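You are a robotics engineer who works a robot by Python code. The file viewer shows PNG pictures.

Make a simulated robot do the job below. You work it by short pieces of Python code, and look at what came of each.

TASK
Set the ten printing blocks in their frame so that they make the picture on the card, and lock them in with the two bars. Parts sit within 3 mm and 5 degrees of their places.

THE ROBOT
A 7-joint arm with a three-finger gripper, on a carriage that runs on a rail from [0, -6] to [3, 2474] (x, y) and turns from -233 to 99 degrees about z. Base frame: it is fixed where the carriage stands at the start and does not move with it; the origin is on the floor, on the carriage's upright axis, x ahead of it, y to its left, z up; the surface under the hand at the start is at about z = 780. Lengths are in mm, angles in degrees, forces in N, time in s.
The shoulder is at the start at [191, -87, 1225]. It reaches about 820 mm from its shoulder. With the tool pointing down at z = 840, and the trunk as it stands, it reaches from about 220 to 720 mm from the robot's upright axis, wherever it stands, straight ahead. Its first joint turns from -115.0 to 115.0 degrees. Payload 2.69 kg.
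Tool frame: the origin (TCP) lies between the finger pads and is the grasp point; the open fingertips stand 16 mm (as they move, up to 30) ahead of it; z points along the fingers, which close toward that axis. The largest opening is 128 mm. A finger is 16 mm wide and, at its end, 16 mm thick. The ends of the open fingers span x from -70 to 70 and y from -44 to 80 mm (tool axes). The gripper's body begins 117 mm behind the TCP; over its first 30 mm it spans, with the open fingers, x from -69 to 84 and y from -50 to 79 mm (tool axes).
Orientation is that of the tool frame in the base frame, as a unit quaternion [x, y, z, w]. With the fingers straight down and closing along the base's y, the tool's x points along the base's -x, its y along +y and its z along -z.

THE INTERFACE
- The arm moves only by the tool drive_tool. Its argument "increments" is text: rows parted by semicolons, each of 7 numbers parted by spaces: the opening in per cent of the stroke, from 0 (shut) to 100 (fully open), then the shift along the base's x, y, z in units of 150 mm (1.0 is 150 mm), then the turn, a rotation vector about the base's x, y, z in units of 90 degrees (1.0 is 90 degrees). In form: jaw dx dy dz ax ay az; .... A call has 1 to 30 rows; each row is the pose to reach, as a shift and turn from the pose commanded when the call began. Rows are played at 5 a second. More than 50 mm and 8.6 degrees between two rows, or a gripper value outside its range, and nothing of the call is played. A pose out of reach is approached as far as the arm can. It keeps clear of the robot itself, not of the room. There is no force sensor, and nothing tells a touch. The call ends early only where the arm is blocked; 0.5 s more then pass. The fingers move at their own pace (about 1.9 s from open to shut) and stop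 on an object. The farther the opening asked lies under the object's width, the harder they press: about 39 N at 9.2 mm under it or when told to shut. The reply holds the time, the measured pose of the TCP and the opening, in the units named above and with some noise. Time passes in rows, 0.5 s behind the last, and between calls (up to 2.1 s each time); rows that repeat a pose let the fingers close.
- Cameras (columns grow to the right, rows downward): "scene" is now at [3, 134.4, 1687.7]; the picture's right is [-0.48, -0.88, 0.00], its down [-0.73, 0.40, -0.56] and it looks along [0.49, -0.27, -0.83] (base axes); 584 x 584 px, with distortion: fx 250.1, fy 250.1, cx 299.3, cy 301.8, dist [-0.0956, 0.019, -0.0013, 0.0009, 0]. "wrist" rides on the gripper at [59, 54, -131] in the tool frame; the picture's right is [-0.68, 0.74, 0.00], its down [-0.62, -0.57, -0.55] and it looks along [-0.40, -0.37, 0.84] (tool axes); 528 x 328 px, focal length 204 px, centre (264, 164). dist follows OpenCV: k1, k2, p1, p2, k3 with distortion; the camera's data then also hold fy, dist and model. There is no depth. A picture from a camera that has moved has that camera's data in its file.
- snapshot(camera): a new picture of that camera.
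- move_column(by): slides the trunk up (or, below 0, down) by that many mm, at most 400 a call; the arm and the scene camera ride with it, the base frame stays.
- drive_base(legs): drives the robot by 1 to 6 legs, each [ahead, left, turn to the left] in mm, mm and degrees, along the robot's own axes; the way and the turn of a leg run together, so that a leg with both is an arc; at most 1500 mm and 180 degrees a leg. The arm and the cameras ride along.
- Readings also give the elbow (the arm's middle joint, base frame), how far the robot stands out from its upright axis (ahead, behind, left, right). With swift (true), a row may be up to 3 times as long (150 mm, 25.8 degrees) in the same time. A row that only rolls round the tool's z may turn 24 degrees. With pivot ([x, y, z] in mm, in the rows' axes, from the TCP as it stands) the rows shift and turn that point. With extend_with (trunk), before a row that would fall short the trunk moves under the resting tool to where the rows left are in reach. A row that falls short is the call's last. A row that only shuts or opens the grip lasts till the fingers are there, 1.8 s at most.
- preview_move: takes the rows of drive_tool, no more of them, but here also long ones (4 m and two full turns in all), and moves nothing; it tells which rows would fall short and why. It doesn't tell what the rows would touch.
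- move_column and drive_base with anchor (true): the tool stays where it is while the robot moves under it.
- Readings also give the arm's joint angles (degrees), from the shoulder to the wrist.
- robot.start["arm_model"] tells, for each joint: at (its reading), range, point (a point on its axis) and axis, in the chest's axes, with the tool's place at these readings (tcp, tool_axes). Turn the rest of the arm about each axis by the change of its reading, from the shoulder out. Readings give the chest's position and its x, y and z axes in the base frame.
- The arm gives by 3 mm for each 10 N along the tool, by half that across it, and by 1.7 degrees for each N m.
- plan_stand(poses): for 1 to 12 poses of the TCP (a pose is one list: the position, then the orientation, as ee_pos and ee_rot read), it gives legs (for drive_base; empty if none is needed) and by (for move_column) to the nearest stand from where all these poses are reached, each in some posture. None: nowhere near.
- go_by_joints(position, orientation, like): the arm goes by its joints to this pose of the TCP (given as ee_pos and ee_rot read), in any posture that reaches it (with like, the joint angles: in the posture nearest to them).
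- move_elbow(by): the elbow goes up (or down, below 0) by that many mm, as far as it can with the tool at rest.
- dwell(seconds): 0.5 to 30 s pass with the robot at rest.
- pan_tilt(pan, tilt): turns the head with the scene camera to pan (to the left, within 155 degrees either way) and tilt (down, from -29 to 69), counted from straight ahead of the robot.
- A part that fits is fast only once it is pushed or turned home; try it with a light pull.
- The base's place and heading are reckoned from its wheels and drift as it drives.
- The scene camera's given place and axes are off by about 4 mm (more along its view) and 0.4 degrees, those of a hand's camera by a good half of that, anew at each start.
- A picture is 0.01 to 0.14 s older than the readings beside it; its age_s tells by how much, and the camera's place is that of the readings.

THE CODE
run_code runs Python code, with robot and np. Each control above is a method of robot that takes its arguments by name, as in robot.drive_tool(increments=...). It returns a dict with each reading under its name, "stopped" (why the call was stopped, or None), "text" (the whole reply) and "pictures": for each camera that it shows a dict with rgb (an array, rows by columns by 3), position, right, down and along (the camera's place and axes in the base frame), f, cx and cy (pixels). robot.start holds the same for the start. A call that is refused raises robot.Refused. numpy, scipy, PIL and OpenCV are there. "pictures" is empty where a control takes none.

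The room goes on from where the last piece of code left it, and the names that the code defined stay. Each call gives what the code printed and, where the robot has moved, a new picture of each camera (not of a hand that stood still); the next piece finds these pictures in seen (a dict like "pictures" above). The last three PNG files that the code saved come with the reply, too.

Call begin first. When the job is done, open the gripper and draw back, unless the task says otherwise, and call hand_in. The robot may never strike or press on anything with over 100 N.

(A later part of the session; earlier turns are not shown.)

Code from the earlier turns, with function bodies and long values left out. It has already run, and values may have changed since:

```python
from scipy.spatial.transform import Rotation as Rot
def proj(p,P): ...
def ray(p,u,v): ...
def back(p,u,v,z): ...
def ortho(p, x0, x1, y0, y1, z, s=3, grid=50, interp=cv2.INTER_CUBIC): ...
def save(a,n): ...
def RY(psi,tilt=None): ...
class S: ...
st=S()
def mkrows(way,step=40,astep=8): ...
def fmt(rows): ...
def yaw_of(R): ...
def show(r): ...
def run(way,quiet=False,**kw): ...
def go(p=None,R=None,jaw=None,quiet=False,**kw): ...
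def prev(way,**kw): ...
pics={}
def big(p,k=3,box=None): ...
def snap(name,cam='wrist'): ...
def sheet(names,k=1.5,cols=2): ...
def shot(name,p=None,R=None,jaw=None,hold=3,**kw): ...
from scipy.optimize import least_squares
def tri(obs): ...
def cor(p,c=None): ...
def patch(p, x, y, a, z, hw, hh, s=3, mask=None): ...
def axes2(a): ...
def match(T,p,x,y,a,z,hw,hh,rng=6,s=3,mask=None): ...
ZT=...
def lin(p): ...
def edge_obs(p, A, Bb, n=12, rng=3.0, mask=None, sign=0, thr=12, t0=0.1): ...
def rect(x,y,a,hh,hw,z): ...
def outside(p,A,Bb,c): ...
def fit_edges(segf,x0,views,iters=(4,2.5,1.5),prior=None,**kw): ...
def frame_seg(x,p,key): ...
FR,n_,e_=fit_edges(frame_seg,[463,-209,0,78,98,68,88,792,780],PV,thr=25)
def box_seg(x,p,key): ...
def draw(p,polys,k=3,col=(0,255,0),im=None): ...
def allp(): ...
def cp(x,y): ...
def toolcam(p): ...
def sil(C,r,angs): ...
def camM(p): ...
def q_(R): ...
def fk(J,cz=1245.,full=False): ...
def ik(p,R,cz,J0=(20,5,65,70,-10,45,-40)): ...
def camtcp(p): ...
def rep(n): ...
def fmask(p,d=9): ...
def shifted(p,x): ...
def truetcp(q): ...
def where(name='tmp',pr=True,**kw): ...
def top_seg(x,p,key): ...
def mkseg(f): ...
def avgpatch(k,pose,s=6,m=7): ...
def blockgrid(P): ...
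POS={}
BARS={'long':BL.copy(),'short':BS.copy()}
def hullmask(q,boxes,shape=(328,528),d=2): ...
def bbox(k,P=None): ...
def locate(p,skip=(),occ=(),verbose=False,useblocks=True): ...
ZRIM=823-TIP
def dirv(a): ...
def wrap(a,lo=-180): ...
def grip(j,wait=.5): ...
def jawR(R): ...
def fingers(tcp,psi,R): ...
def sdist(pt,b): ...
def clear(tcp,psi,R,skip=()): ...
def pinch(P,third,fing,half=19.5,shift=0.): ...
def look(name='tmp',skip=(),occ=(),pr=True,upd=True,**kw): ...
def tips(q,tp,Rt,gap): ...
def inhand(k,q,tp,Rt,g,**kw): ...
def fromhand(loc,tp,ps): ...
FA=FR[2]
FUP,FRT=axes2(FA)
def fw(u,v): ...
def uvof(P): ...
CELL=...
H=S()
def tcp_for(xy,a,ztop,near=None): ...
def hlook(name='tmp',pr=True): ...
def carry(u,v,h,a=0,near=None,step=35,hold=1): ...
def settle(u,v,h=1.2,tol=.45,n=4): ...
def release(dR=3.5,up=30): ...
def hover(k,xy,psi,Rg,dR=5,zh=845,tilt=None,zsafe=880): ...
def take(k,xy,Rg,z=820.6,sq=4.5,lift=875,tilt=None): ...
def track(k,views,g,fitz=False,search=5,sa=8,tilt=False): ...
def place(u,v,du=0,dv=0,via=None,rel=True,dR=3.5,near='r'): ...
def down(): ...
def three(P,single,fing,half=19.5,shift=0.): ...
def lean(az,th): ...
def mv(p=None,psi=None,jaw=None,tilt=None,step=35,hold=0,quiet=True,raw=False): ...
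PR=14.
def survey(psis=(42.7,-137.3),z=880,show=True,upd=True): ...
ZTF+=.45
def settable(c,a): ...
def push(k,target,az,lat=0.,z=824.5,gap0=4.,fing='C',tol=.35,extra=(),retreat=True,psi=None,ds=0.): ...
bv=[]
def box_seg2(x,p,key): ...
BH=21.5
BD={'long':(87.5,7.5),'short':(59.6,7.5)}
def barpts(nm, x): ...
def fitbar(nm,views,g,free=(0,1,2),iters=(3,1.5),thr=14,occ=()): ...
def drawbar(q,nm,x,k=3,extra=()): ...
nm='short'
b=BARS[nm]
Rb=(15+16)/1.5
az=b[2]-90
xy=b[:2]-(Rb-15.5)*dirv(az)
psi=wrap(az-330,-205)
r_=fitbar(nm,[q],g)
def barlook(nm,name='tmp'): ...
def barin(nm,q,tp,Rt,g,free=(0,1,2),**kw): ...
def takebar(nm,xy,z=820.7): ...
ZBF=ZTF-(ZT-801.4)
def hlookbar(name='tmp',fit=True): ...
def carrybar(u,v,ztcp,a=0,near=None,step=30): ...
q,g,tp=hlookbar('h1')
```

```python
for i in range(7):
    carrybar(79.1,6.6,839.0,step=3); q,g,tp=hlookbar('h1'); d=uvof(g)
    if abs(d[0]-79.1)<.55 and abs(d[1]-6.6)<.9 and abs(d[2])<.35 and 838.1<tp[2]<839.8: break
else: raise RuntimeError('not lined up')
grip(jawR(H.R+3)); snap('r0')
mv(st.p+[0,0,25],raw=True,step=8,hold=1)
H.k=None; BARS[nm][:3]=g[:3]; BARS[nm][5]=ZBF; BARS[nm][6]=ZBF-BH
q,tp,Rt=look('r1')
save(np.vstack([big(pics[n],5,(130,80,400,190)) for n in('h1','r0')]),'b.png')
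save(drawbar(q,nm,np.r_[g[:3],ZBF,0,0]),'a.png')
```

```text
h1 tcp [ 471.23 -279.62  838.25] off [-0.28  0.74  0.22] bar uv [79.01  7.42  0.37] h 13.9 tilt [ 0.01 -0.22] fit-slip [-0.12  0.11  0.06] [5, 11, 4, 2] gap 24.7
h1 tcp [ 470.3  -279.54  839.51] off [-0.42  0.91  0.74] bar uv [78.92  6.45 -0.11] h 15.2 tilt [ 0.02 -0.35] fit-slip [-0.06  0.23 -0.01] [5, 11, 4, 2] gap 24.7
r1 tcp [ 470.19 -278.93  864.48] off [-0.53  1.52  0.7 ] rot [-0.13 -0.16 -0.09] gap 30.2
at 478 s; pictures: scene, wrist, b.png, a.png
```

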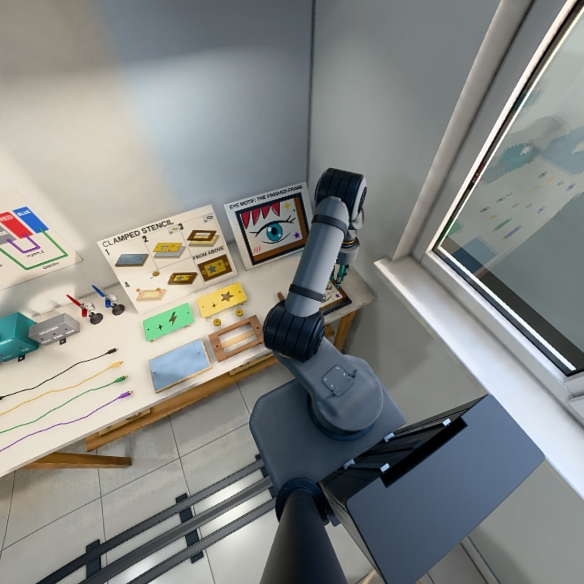

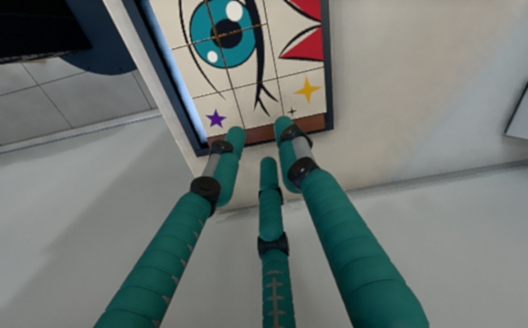

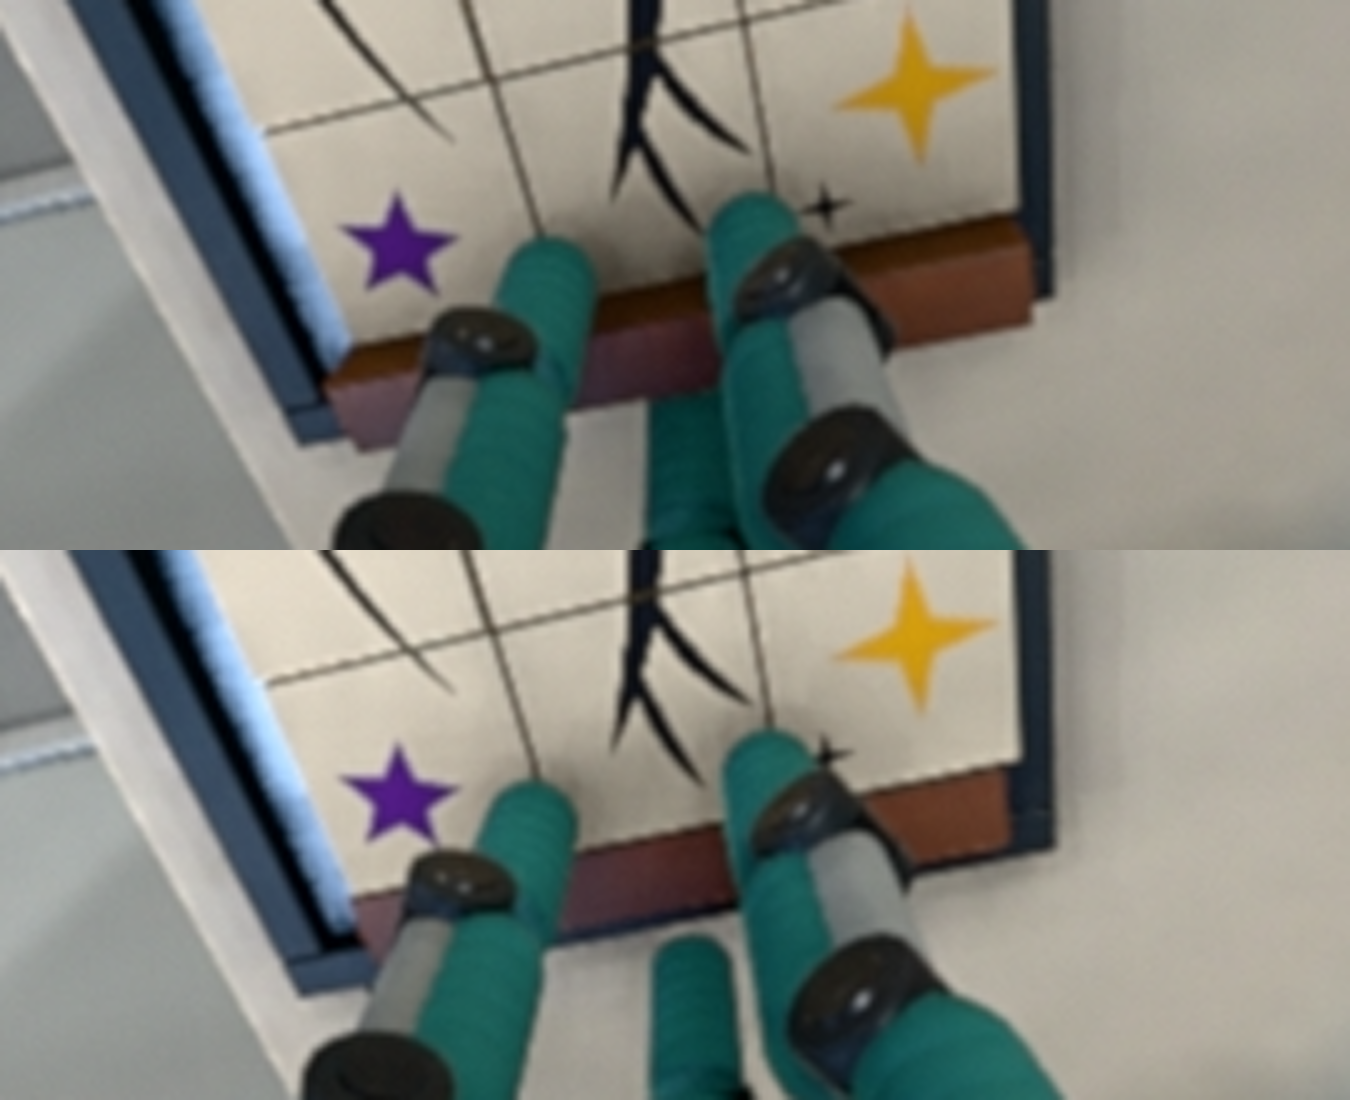

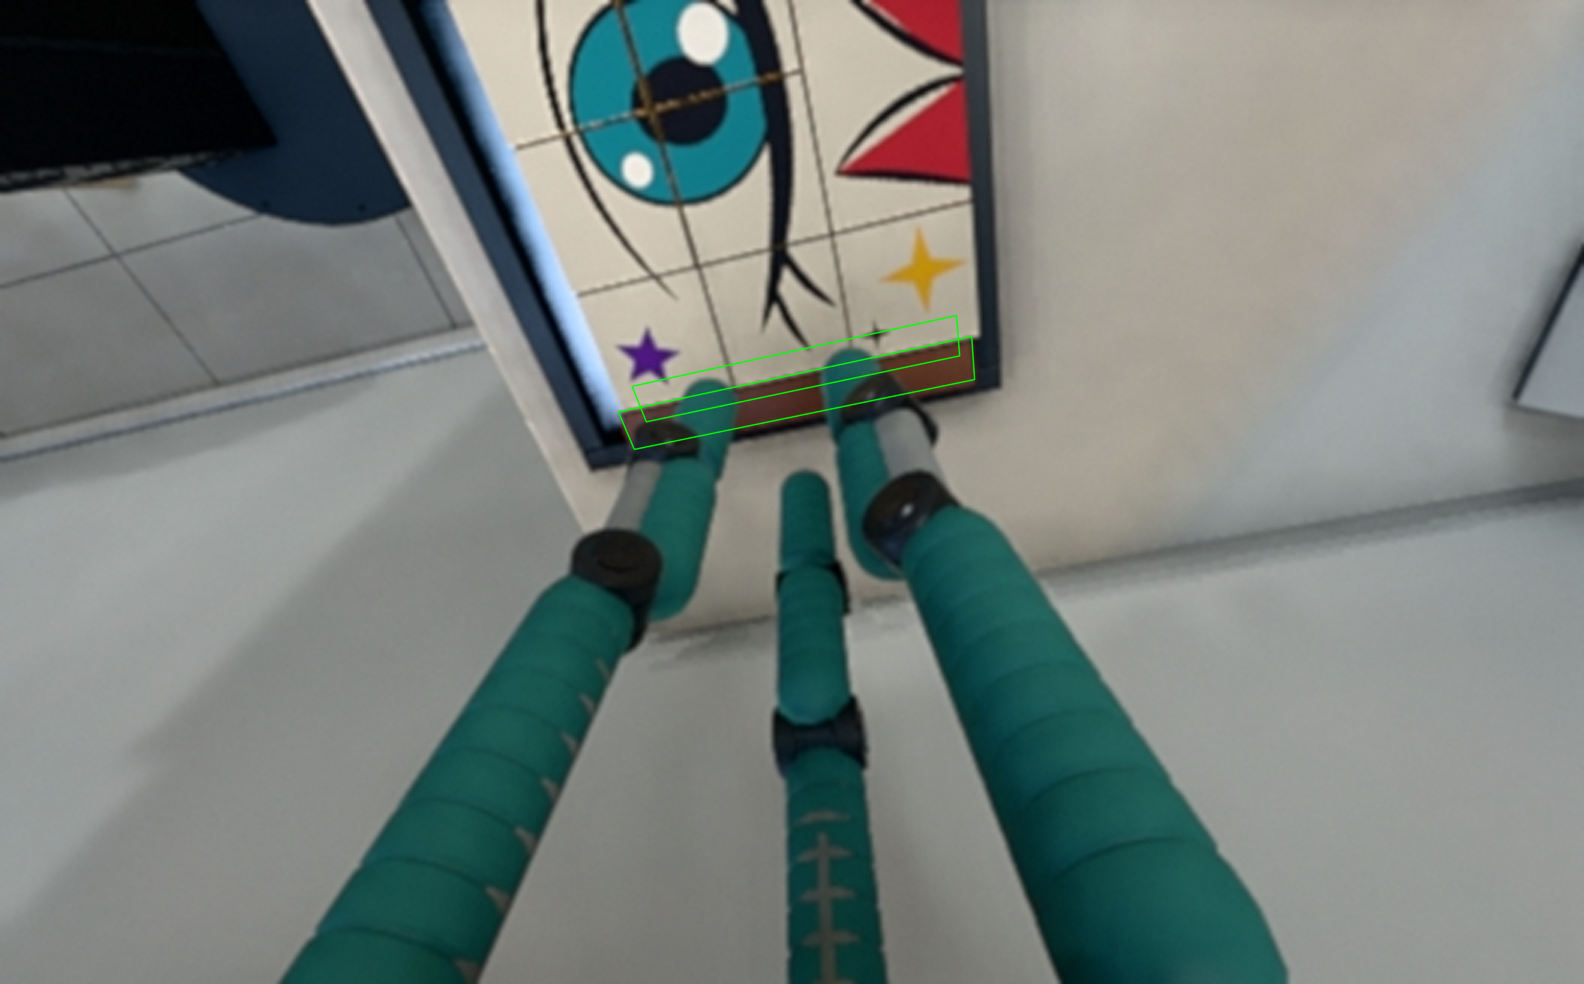

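```python
psi=-90+FA
def fp(u,v,z): return [*(fw(u,v)-PR*dirv(FA)),z]
mv(fp(70,-66,862),psi,jaw=jawR(PR)); print(st.last['stands out'])
mv(fp(80,-66,845),hold=2,step=12); look(); print(st.last['stands out'])
mv(fp(80,-66,828),step=8); look(); mv(fp(80,-66,823.8),step=4,hold=1); look()
for vv in(-60.5,-58.9,-58.9):
    mv(fp(80,vv,823.8),step=2.5,hold=1); q,tp,Rt=look(pr=False); f=uvof([*(tp[:2]+PR*dirv(FA)),0]); print('finger',f[:2],tp[2],st.off)
    if f[1]>-59.3: break
mv(st.p-[3,0,0],raw=True,step=3); mv(st.p+[0,0,38],raw=True,step=12)
BARS['short'][:2]=fw(79,8.4)
mv([430,-260,880]); qs=survey(psis=(-137.3,42.7))
save(np.hstack([ortho(q,385,545,-320,-230,ZBF,6,grid=0) for q in qs]),'b.png')
```

```text
[465.0, 218.0, 2684.0, 348.0]
tmp tcp [ 384.33 -285.61  845.45] off [0.17 1.47 1.16] rot [ 0.31 -0.08 -0.12] gap 12.0
[464.0, 219.0, 2684.0, 357.0]
tmp tcp [ 383.4  -285.18  827.65] off [-0.05  1.84  0.81] rot [ 0.28  0.01 -0.14] gap 12.0
tmp tcp [ 383.94 -285.45  823.64] off [0.26 1.94 0.65] rot [ 0.17 -0.03 -0.09] gap 12.0
finger [ 80.55 -60.94] 824.6919362805999 [-0.17  1.39  1.54]
finger [ 79.88 -59.17] 823.472508638225 [-0.44  1.52  1.21]
 hair1 [-68.14  48.73   0.96] off nominal [-0.14  0.73] e 0.8 [array([ 0. , -0.2, -0.1]), array([-0. ,  0.8, -0.1])]
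 hair2 [-8.39 48.76  0.19] off nominal [-0.39  0.76] e 0.5 [array([ 0. , -0.2, -0. ]), array([-0. ,  0.4, -0. ])]
 spark [50.92 48.23  0.82] off nominal [-1.08  0.23] e 0.3 [array([-0. , -0.3, -0.1]), array([-0. ,  0.3, -0.5])]
 lashL [-67.3    8.8   -0.15] off nominal [0.7 0.8] e 0.4 [array([ 0.1, -0.2, -0. ]), array([0.1, 0.4, 0.1])]
  eyeL [-28.3    9.07   0.07] off nominal [-0.3   1.07] e 0.7 [array([-0. , -0.4,  0.2]), array([ 0. ,  0.3, -0.1])]
  eyeR [11.92  9.05 -0.16] off nominal [-0.08  1.05] e 0.8 [array([-0.1, -0.2,  0.2]), array([-0.1,  0.4,  0.6])]
 lashR [50.99  9.19  0.08] off nominal [-1.01  1.19] e 0.6 [array([-0.1, -0.2, -0.3]), array([-0.1,  0.6, -0.1])]
 blush [-48.34 -31.17   0.05] off nominal [-0.34  0.83] e 0.4 [array([-0.1, -0.3, -0.2]), array([0.1, 0.3, 0. ])]
  eyeB [ 11.69 -31.09  -0.77] off nominal [-0.31  0.91] e 0.6 [array([ 0.1, -0.5,  0.3]), array([0.1, 0.3, 0.5])]
  star [ 51.07 -30.99   0.21] off nominal [-0.93  1.01] e 0.4 [array([ 0. , -0.5, -0.2]), array([-0. ,  0.3, -0.1])]
at 494 s; pictures: scene, wrist, a.png, b.png
```

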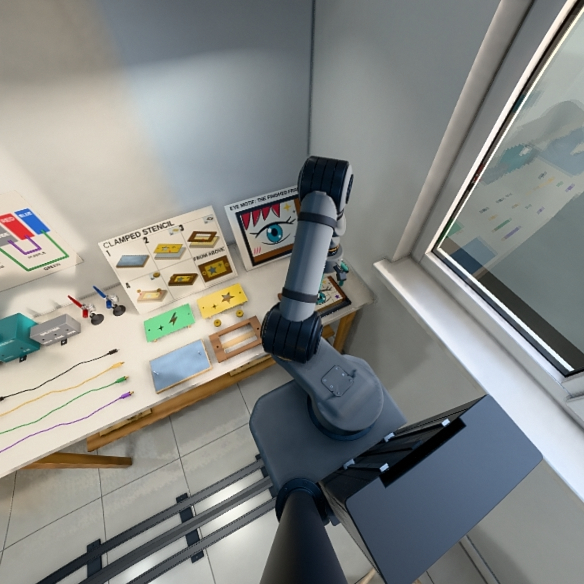

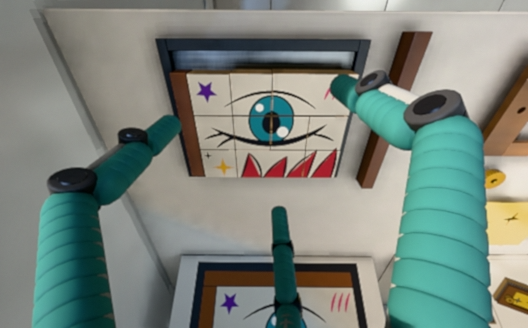

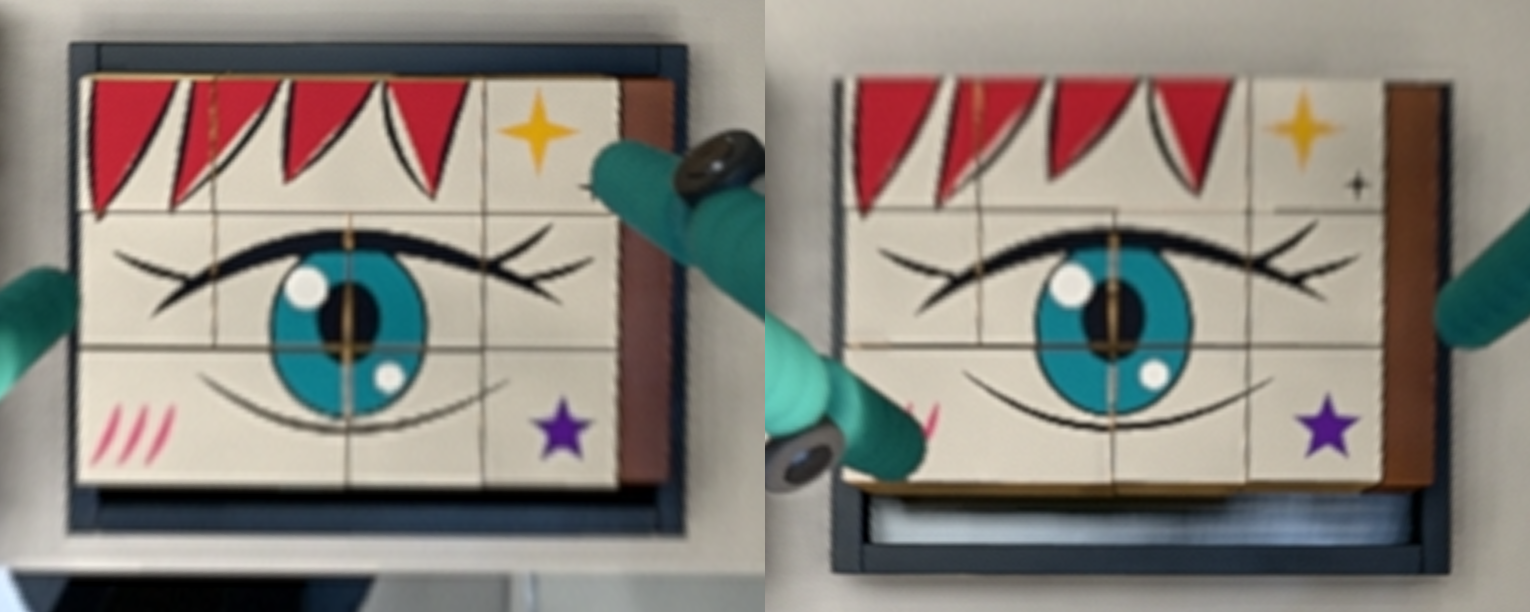

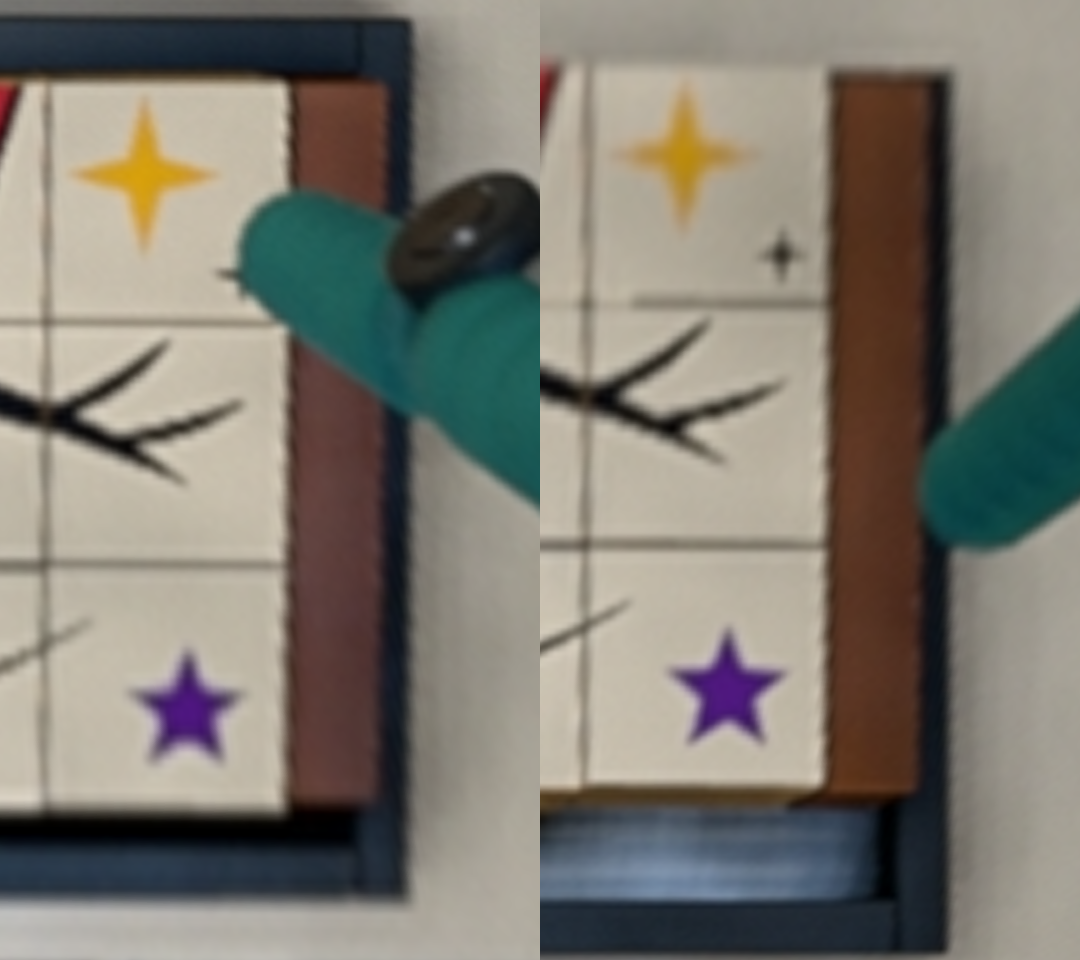

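```python
for k in CELL: POS[k][:2]-=.2*FUP   # mean of the surveys
nm='long'; b=BARS[nm]; az=b[2]-90; xy=b[:2]-(Rb-15.5)*dirv(az); psi=wrap(az-330,-205)
print(xy,psi,clear(xy,psi,Rb+5,skip=[nm]))
mv([*xy,875],psi,jaw=jawR(Rb+5)); mv([*xy,842],step=15,hold=2)
takebar(nm,xy+.6*dirv(90),z=820.9)
```

```text
[467.4  -62.39] -60.164276755241076 ['hair1 61.2', 'blush 60.5', 'lashL 23.0']
tmp tcp [467.4  -62.56 843.27] bar-fit [0.03 0.58 0.02] [5, 21, 5, 25] [0.29, -0.28, 0.37, -0.23] gap 35.6
tmp tcp [468.25 -62.47 835.37] bar-fit [ 0.14  0.24 -0.04] [5, 21, 5, 25] [0.23, -0.29, 0.52, -0.22] gap 35.6
tmp tcp [466.62 -60.54 826.43] bar-fit [ 0.34 -0.91 -0.05] [5, 18, 5, 25] [0.38, -0.3, 0.56, -0.25] gap 35.6
tmp tcp [468.29 -61.63 821.49] bar-fit [-0.53 -1.72  0.01] [5, 18, 5, 23] [0.12, -0.38, 0.14, -0.24] gap 35.6
gap 25.2 -> width 14.900000000000002
gripped [467.51 -67.08  -0.37 801.4    0.     0.  ] [  5.2   -3.08  59.83 -20.42] [5, 20, 5, 27] [0.31, -0.41, 0.46, -0.23]
lifted [466.63 -67.91  -0.37 819.84   0.     0.  ] [  5.2   -3.04  59.87 -20.42] [5, 20, 5, 27] [0.29, -0.41, 0.45, -0.22] 25.2
with z, pitch (array([467.84, -67.95,  -1.11, 819.8 ,  -1.46,   0.  ]), array([  5.83,  -2.  ,  59.14, -20.46]), [5, 20, 5, 26], [0.12, -0.26, 0.18, -0.23])
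at 503 s; pictures: scene, wrist, b.png, a.png
```

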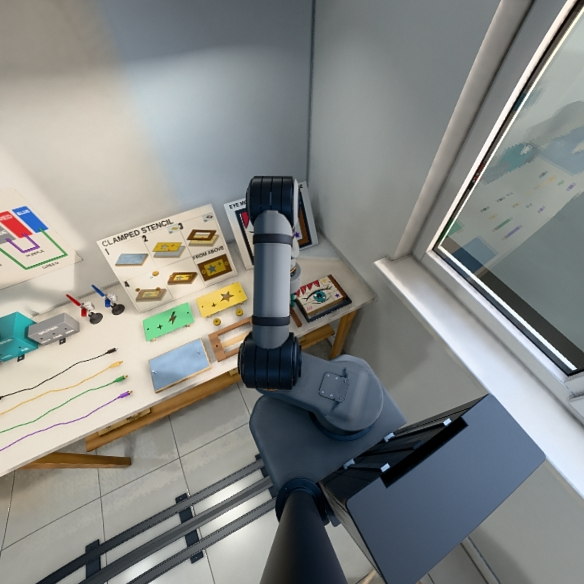

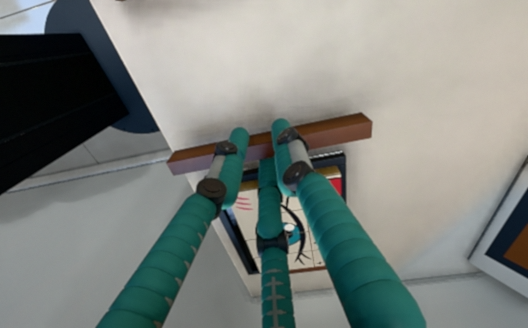

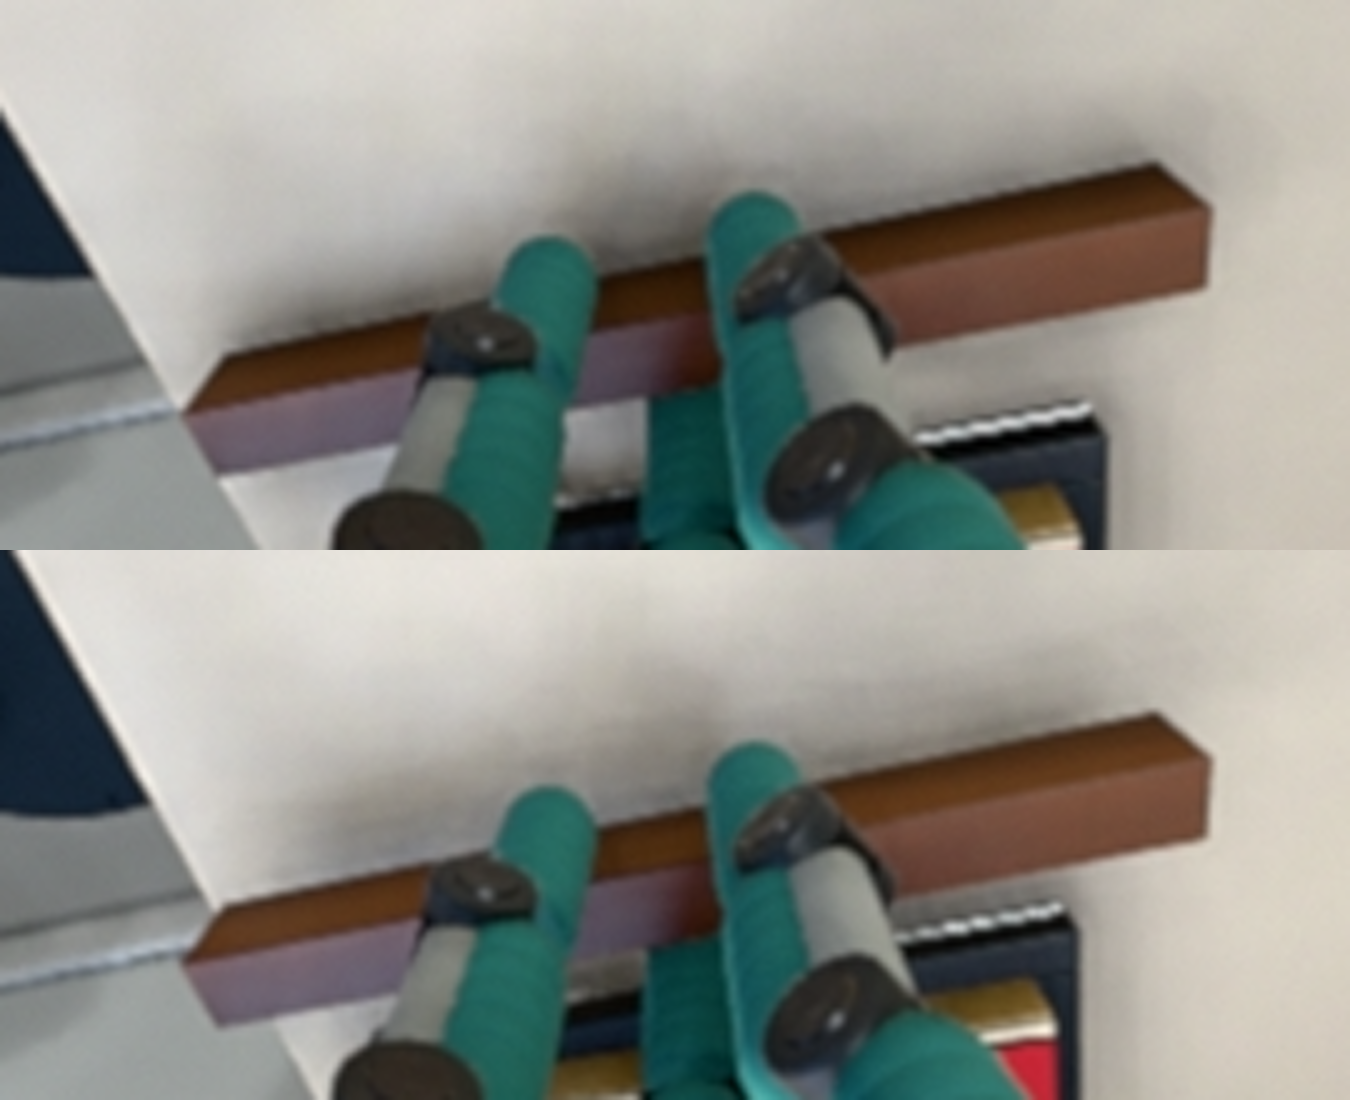

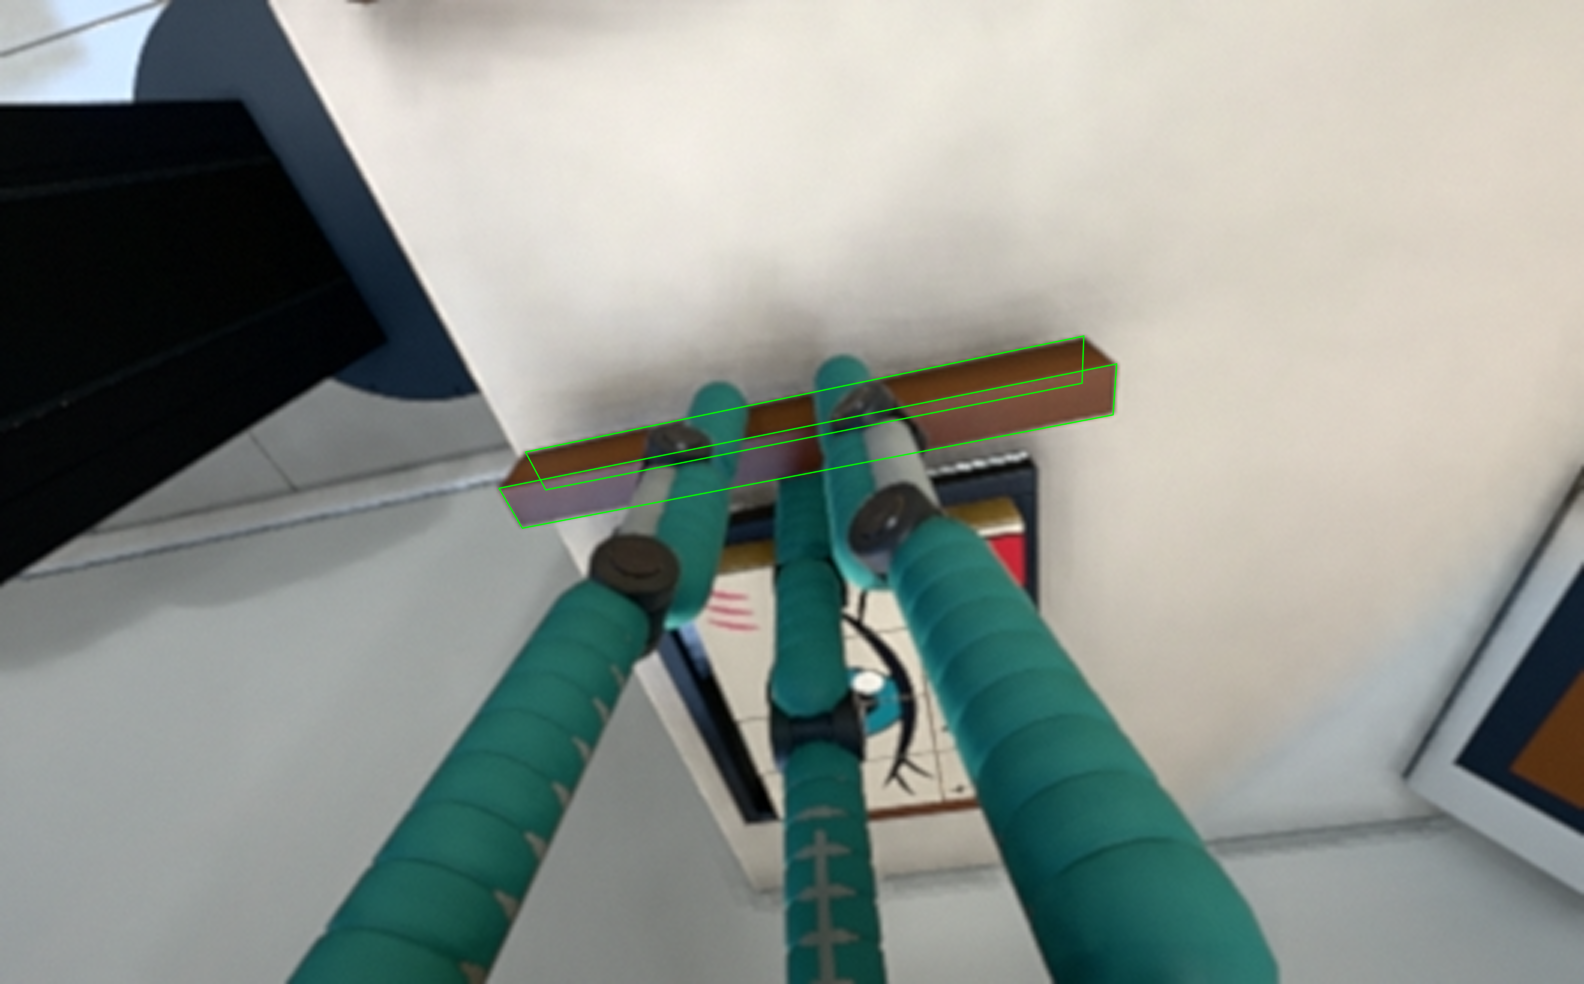

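```python
q=pics['g2']['loc']; tp,Rt=truetcp(q); ps=yaw_of(Rt)[0]
for zz in(-20.4,-19.6,-19.0,-18.4):
    l=H.loc.copy(); l[3]=zz; x_,l,c,m_=barin(nm,q,tp,Rt,np.r_[fromhand(l,tp,ps),0,0]); print(zz,'across',l[:2]@dirv(-30),'along',l[:2]@dirv(60),l[2],m_)
l=H.loc.copy(); l[3]=-19.2; x_,H.loc,c,m_=barin(nm,q,tp,Rt,np.r_[fromhand(l,tp,ps),0,0]); print(H.loc)
mv([*(st.p+st.off)[:2],880],step=15)
p_,ps=tcp_for(fw(0,-62),FA-90,0); print(p_,ps)
mv([440,-170,880],ps,step=25)
carrybar(0,-62,875,a=-90,step=20); print(st.last['stands out']); hlookbar()
carrybar(0,-62,854,a=-90,step=10); hlookbar()
carrybar(0,-61.3,845,a=-90,step=4); q,g,tp=hlookbar('h1')
save(drawbar(q,nm,np.r_[g,0,0],extra=[rect(*FR[:3],68.5,88.5,ZRIM),rect(*FR[:5],ZRIM)]),'a.png')
```

```text
-20.4 across 6.011113157090801 along -0.032727986048299525 59.87493766407522 [0.28, -0.41, 0.44, -0.22]
-19.6 across 5.611470914675738 along -0.07399523356775822 59.881220762869646 [-0.13, -0.49, -0.16, -0.26]
-19.0 across 5.315407816958326 along -0.14421904954776055 59.885267548483 [-0.4, -0.55, -0.64, -0.29]
-18.4 across 5.019638103478965 along -0.3251481787516101 59.88718411485797 [-0.52, -0.62, -1.24, -0.31]
[  4.63  -2.8   59.88 -19.2 ]
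[ 407.37 -205.75   19.2 ] -150.12249396942613
[512.0, 219.0, 2684.0, 276.0]
tmp tcp [ 407.23 -206.74  875.38] off [-1.21  2.1   0.75] bar uv [  0.97 -62.14 -90.09] h 50.4 tilt [-0.42  0.01] fit-slip [ 0.01  0.09 -0.09] [5, 13, 0, 25] gap 24.9
tmp tcp [ 407.45 -205.82  852.6 ] off [-1.14  2.03 -0.65] bar uv [  0.05 -61.92 -90.11] h 27.7 tilt [-0.36 -0.01] fit-slip [ 0.15  0.32 -0.3 ] [5, 16, 5, 25] gap 24.9
h1 tcp [ 408.79 -206.75  845.81] off [-0.41  1.04  0.16] bar uv [  0.99 -60.57 -90.07] h 20.9 tilt [-0.24  0.02] fit-slip [ 0.15  0.21 -0.25] [5, 20, 5, 24] gap 24.9
at 510 s; pictures: scene, wrist, a.png
```

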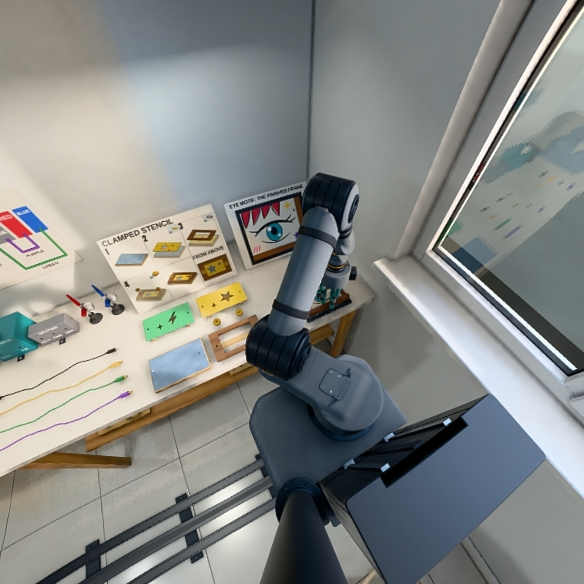

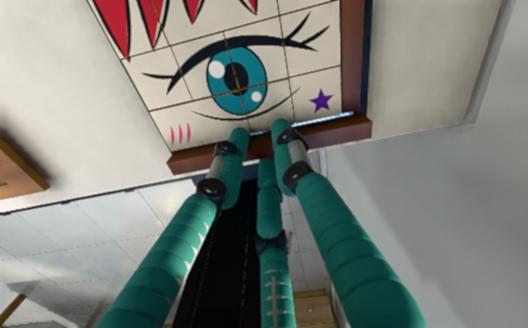

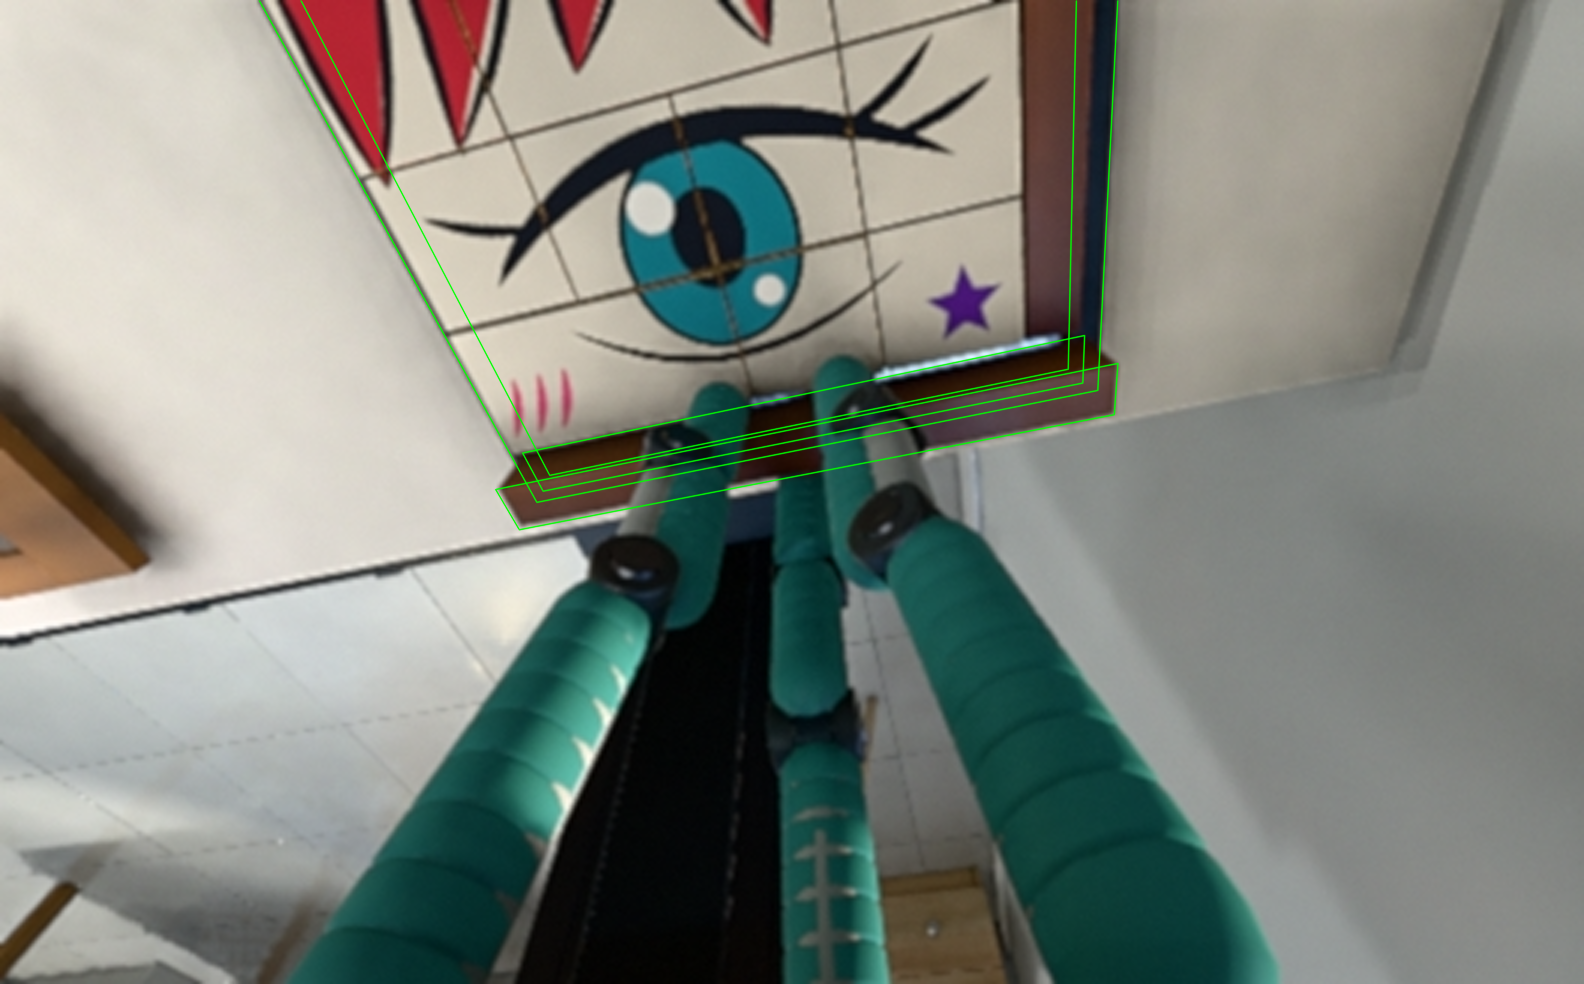

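```python
ok=False
for i in range(16):
    carrybar(0,-59.5,839.0,a=-90,step=3); q,g,tp=hlookbar('h1',fit=False); d=uvof(g)
    if abs(d[0])<.28 and abs(d[1]+59.5)<.4 and abs(d[2]+90)<.22 and 838.1<tp[2]<839.8: ok=True; break
print(ok)
save(drawbar(q,nm,np.r_[g,0,0],extra=[rect(*FR[:5],ZRIM)]),'a.png')
```

```text
h1 tcp [ 409.71 -205.6   839.07] off [-0.57  1.2   0.23] bar uv [ -0.13 -59.66 -89.64] h 14.1 tilt [-0.31  0.01]  gap 24.9
h1 tcp [ 410.46 -206.32  839.09] off [0.02 0.65 0.32] bar uv [  0.55 -58.91 -90.08] h 14.1 tilt [-0.27  0.03]  gap 24.9
h1 tcp [ 409.53 -205.72  838.88] off [-0.32  0.7   0.2 ] bar uv [ -0.06 -59.84 -90.1 ] h 13.9 tilt [-0.29 -0.03]  gap 24.9
True
at 512 s; pictures: scene, wrist, a.png
```

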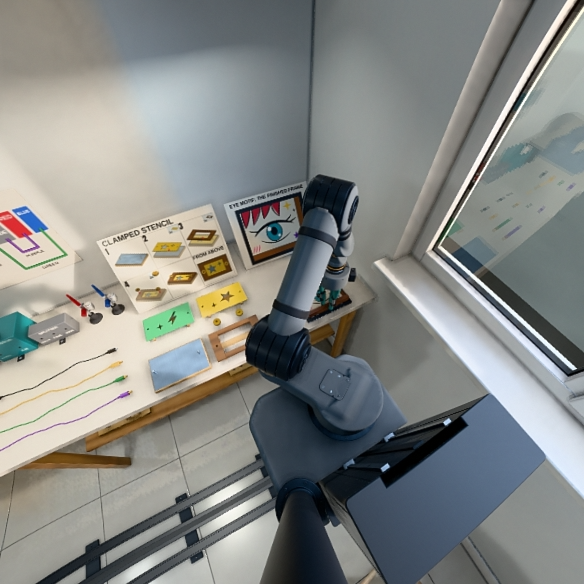

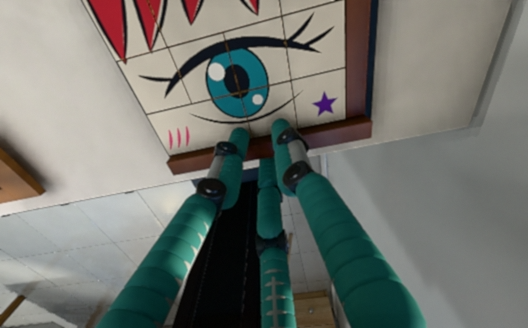

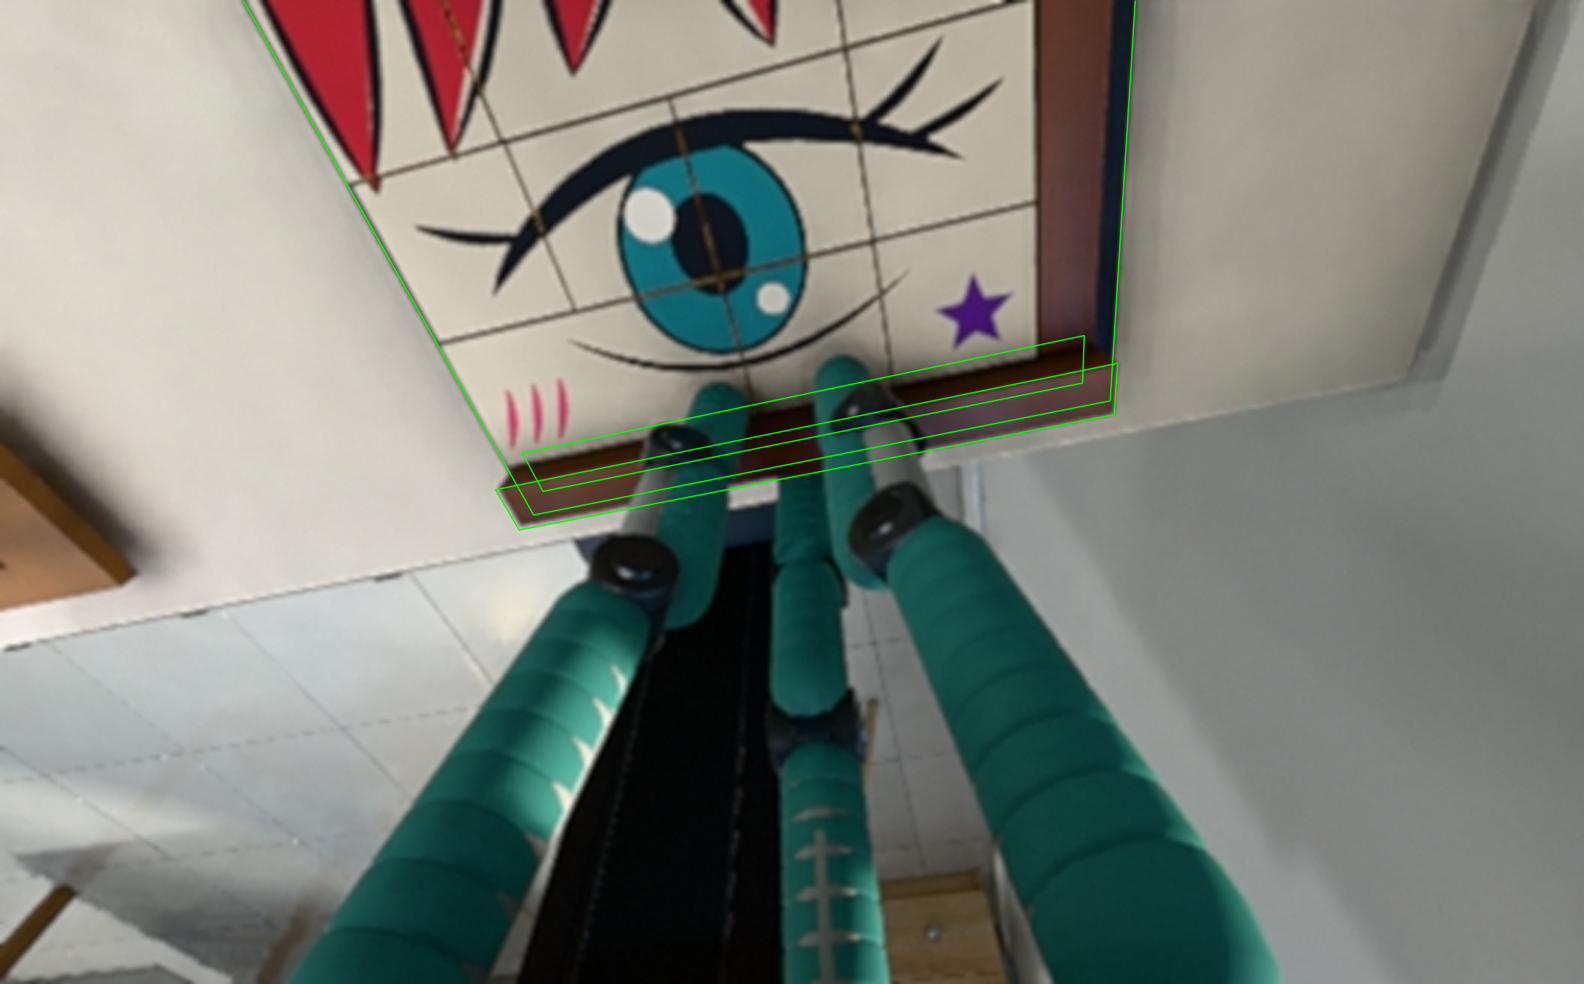

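```python
grip(jawR(H.R+3)); snap('r0')
mv(st.p+[0,0,25],raw=True,step=8,hold=1)
H.k=None; BARS[nm][:3]=g[:3]; BARS[nm][5]=ZBF; BARS[nm][6]=ZBF-BH
q,tp,Rt=look('r1')
save(np.vstack([big(pics[n],5,(130,80,400,190)) for n in('h1','r0')]),'b.png')
save(drawbar(q,nm,np.r_[g[:3],ZBF,0,0]),'a.png')
```

```text
r1 tcp [ 410.01 -204.76  864.08] off [0.16 1.65 0.4 ] rot [-0.32  0.03 -0.06] gap 31.1
at 515 s; pictures: scene, wrist, b.png, a.png
```

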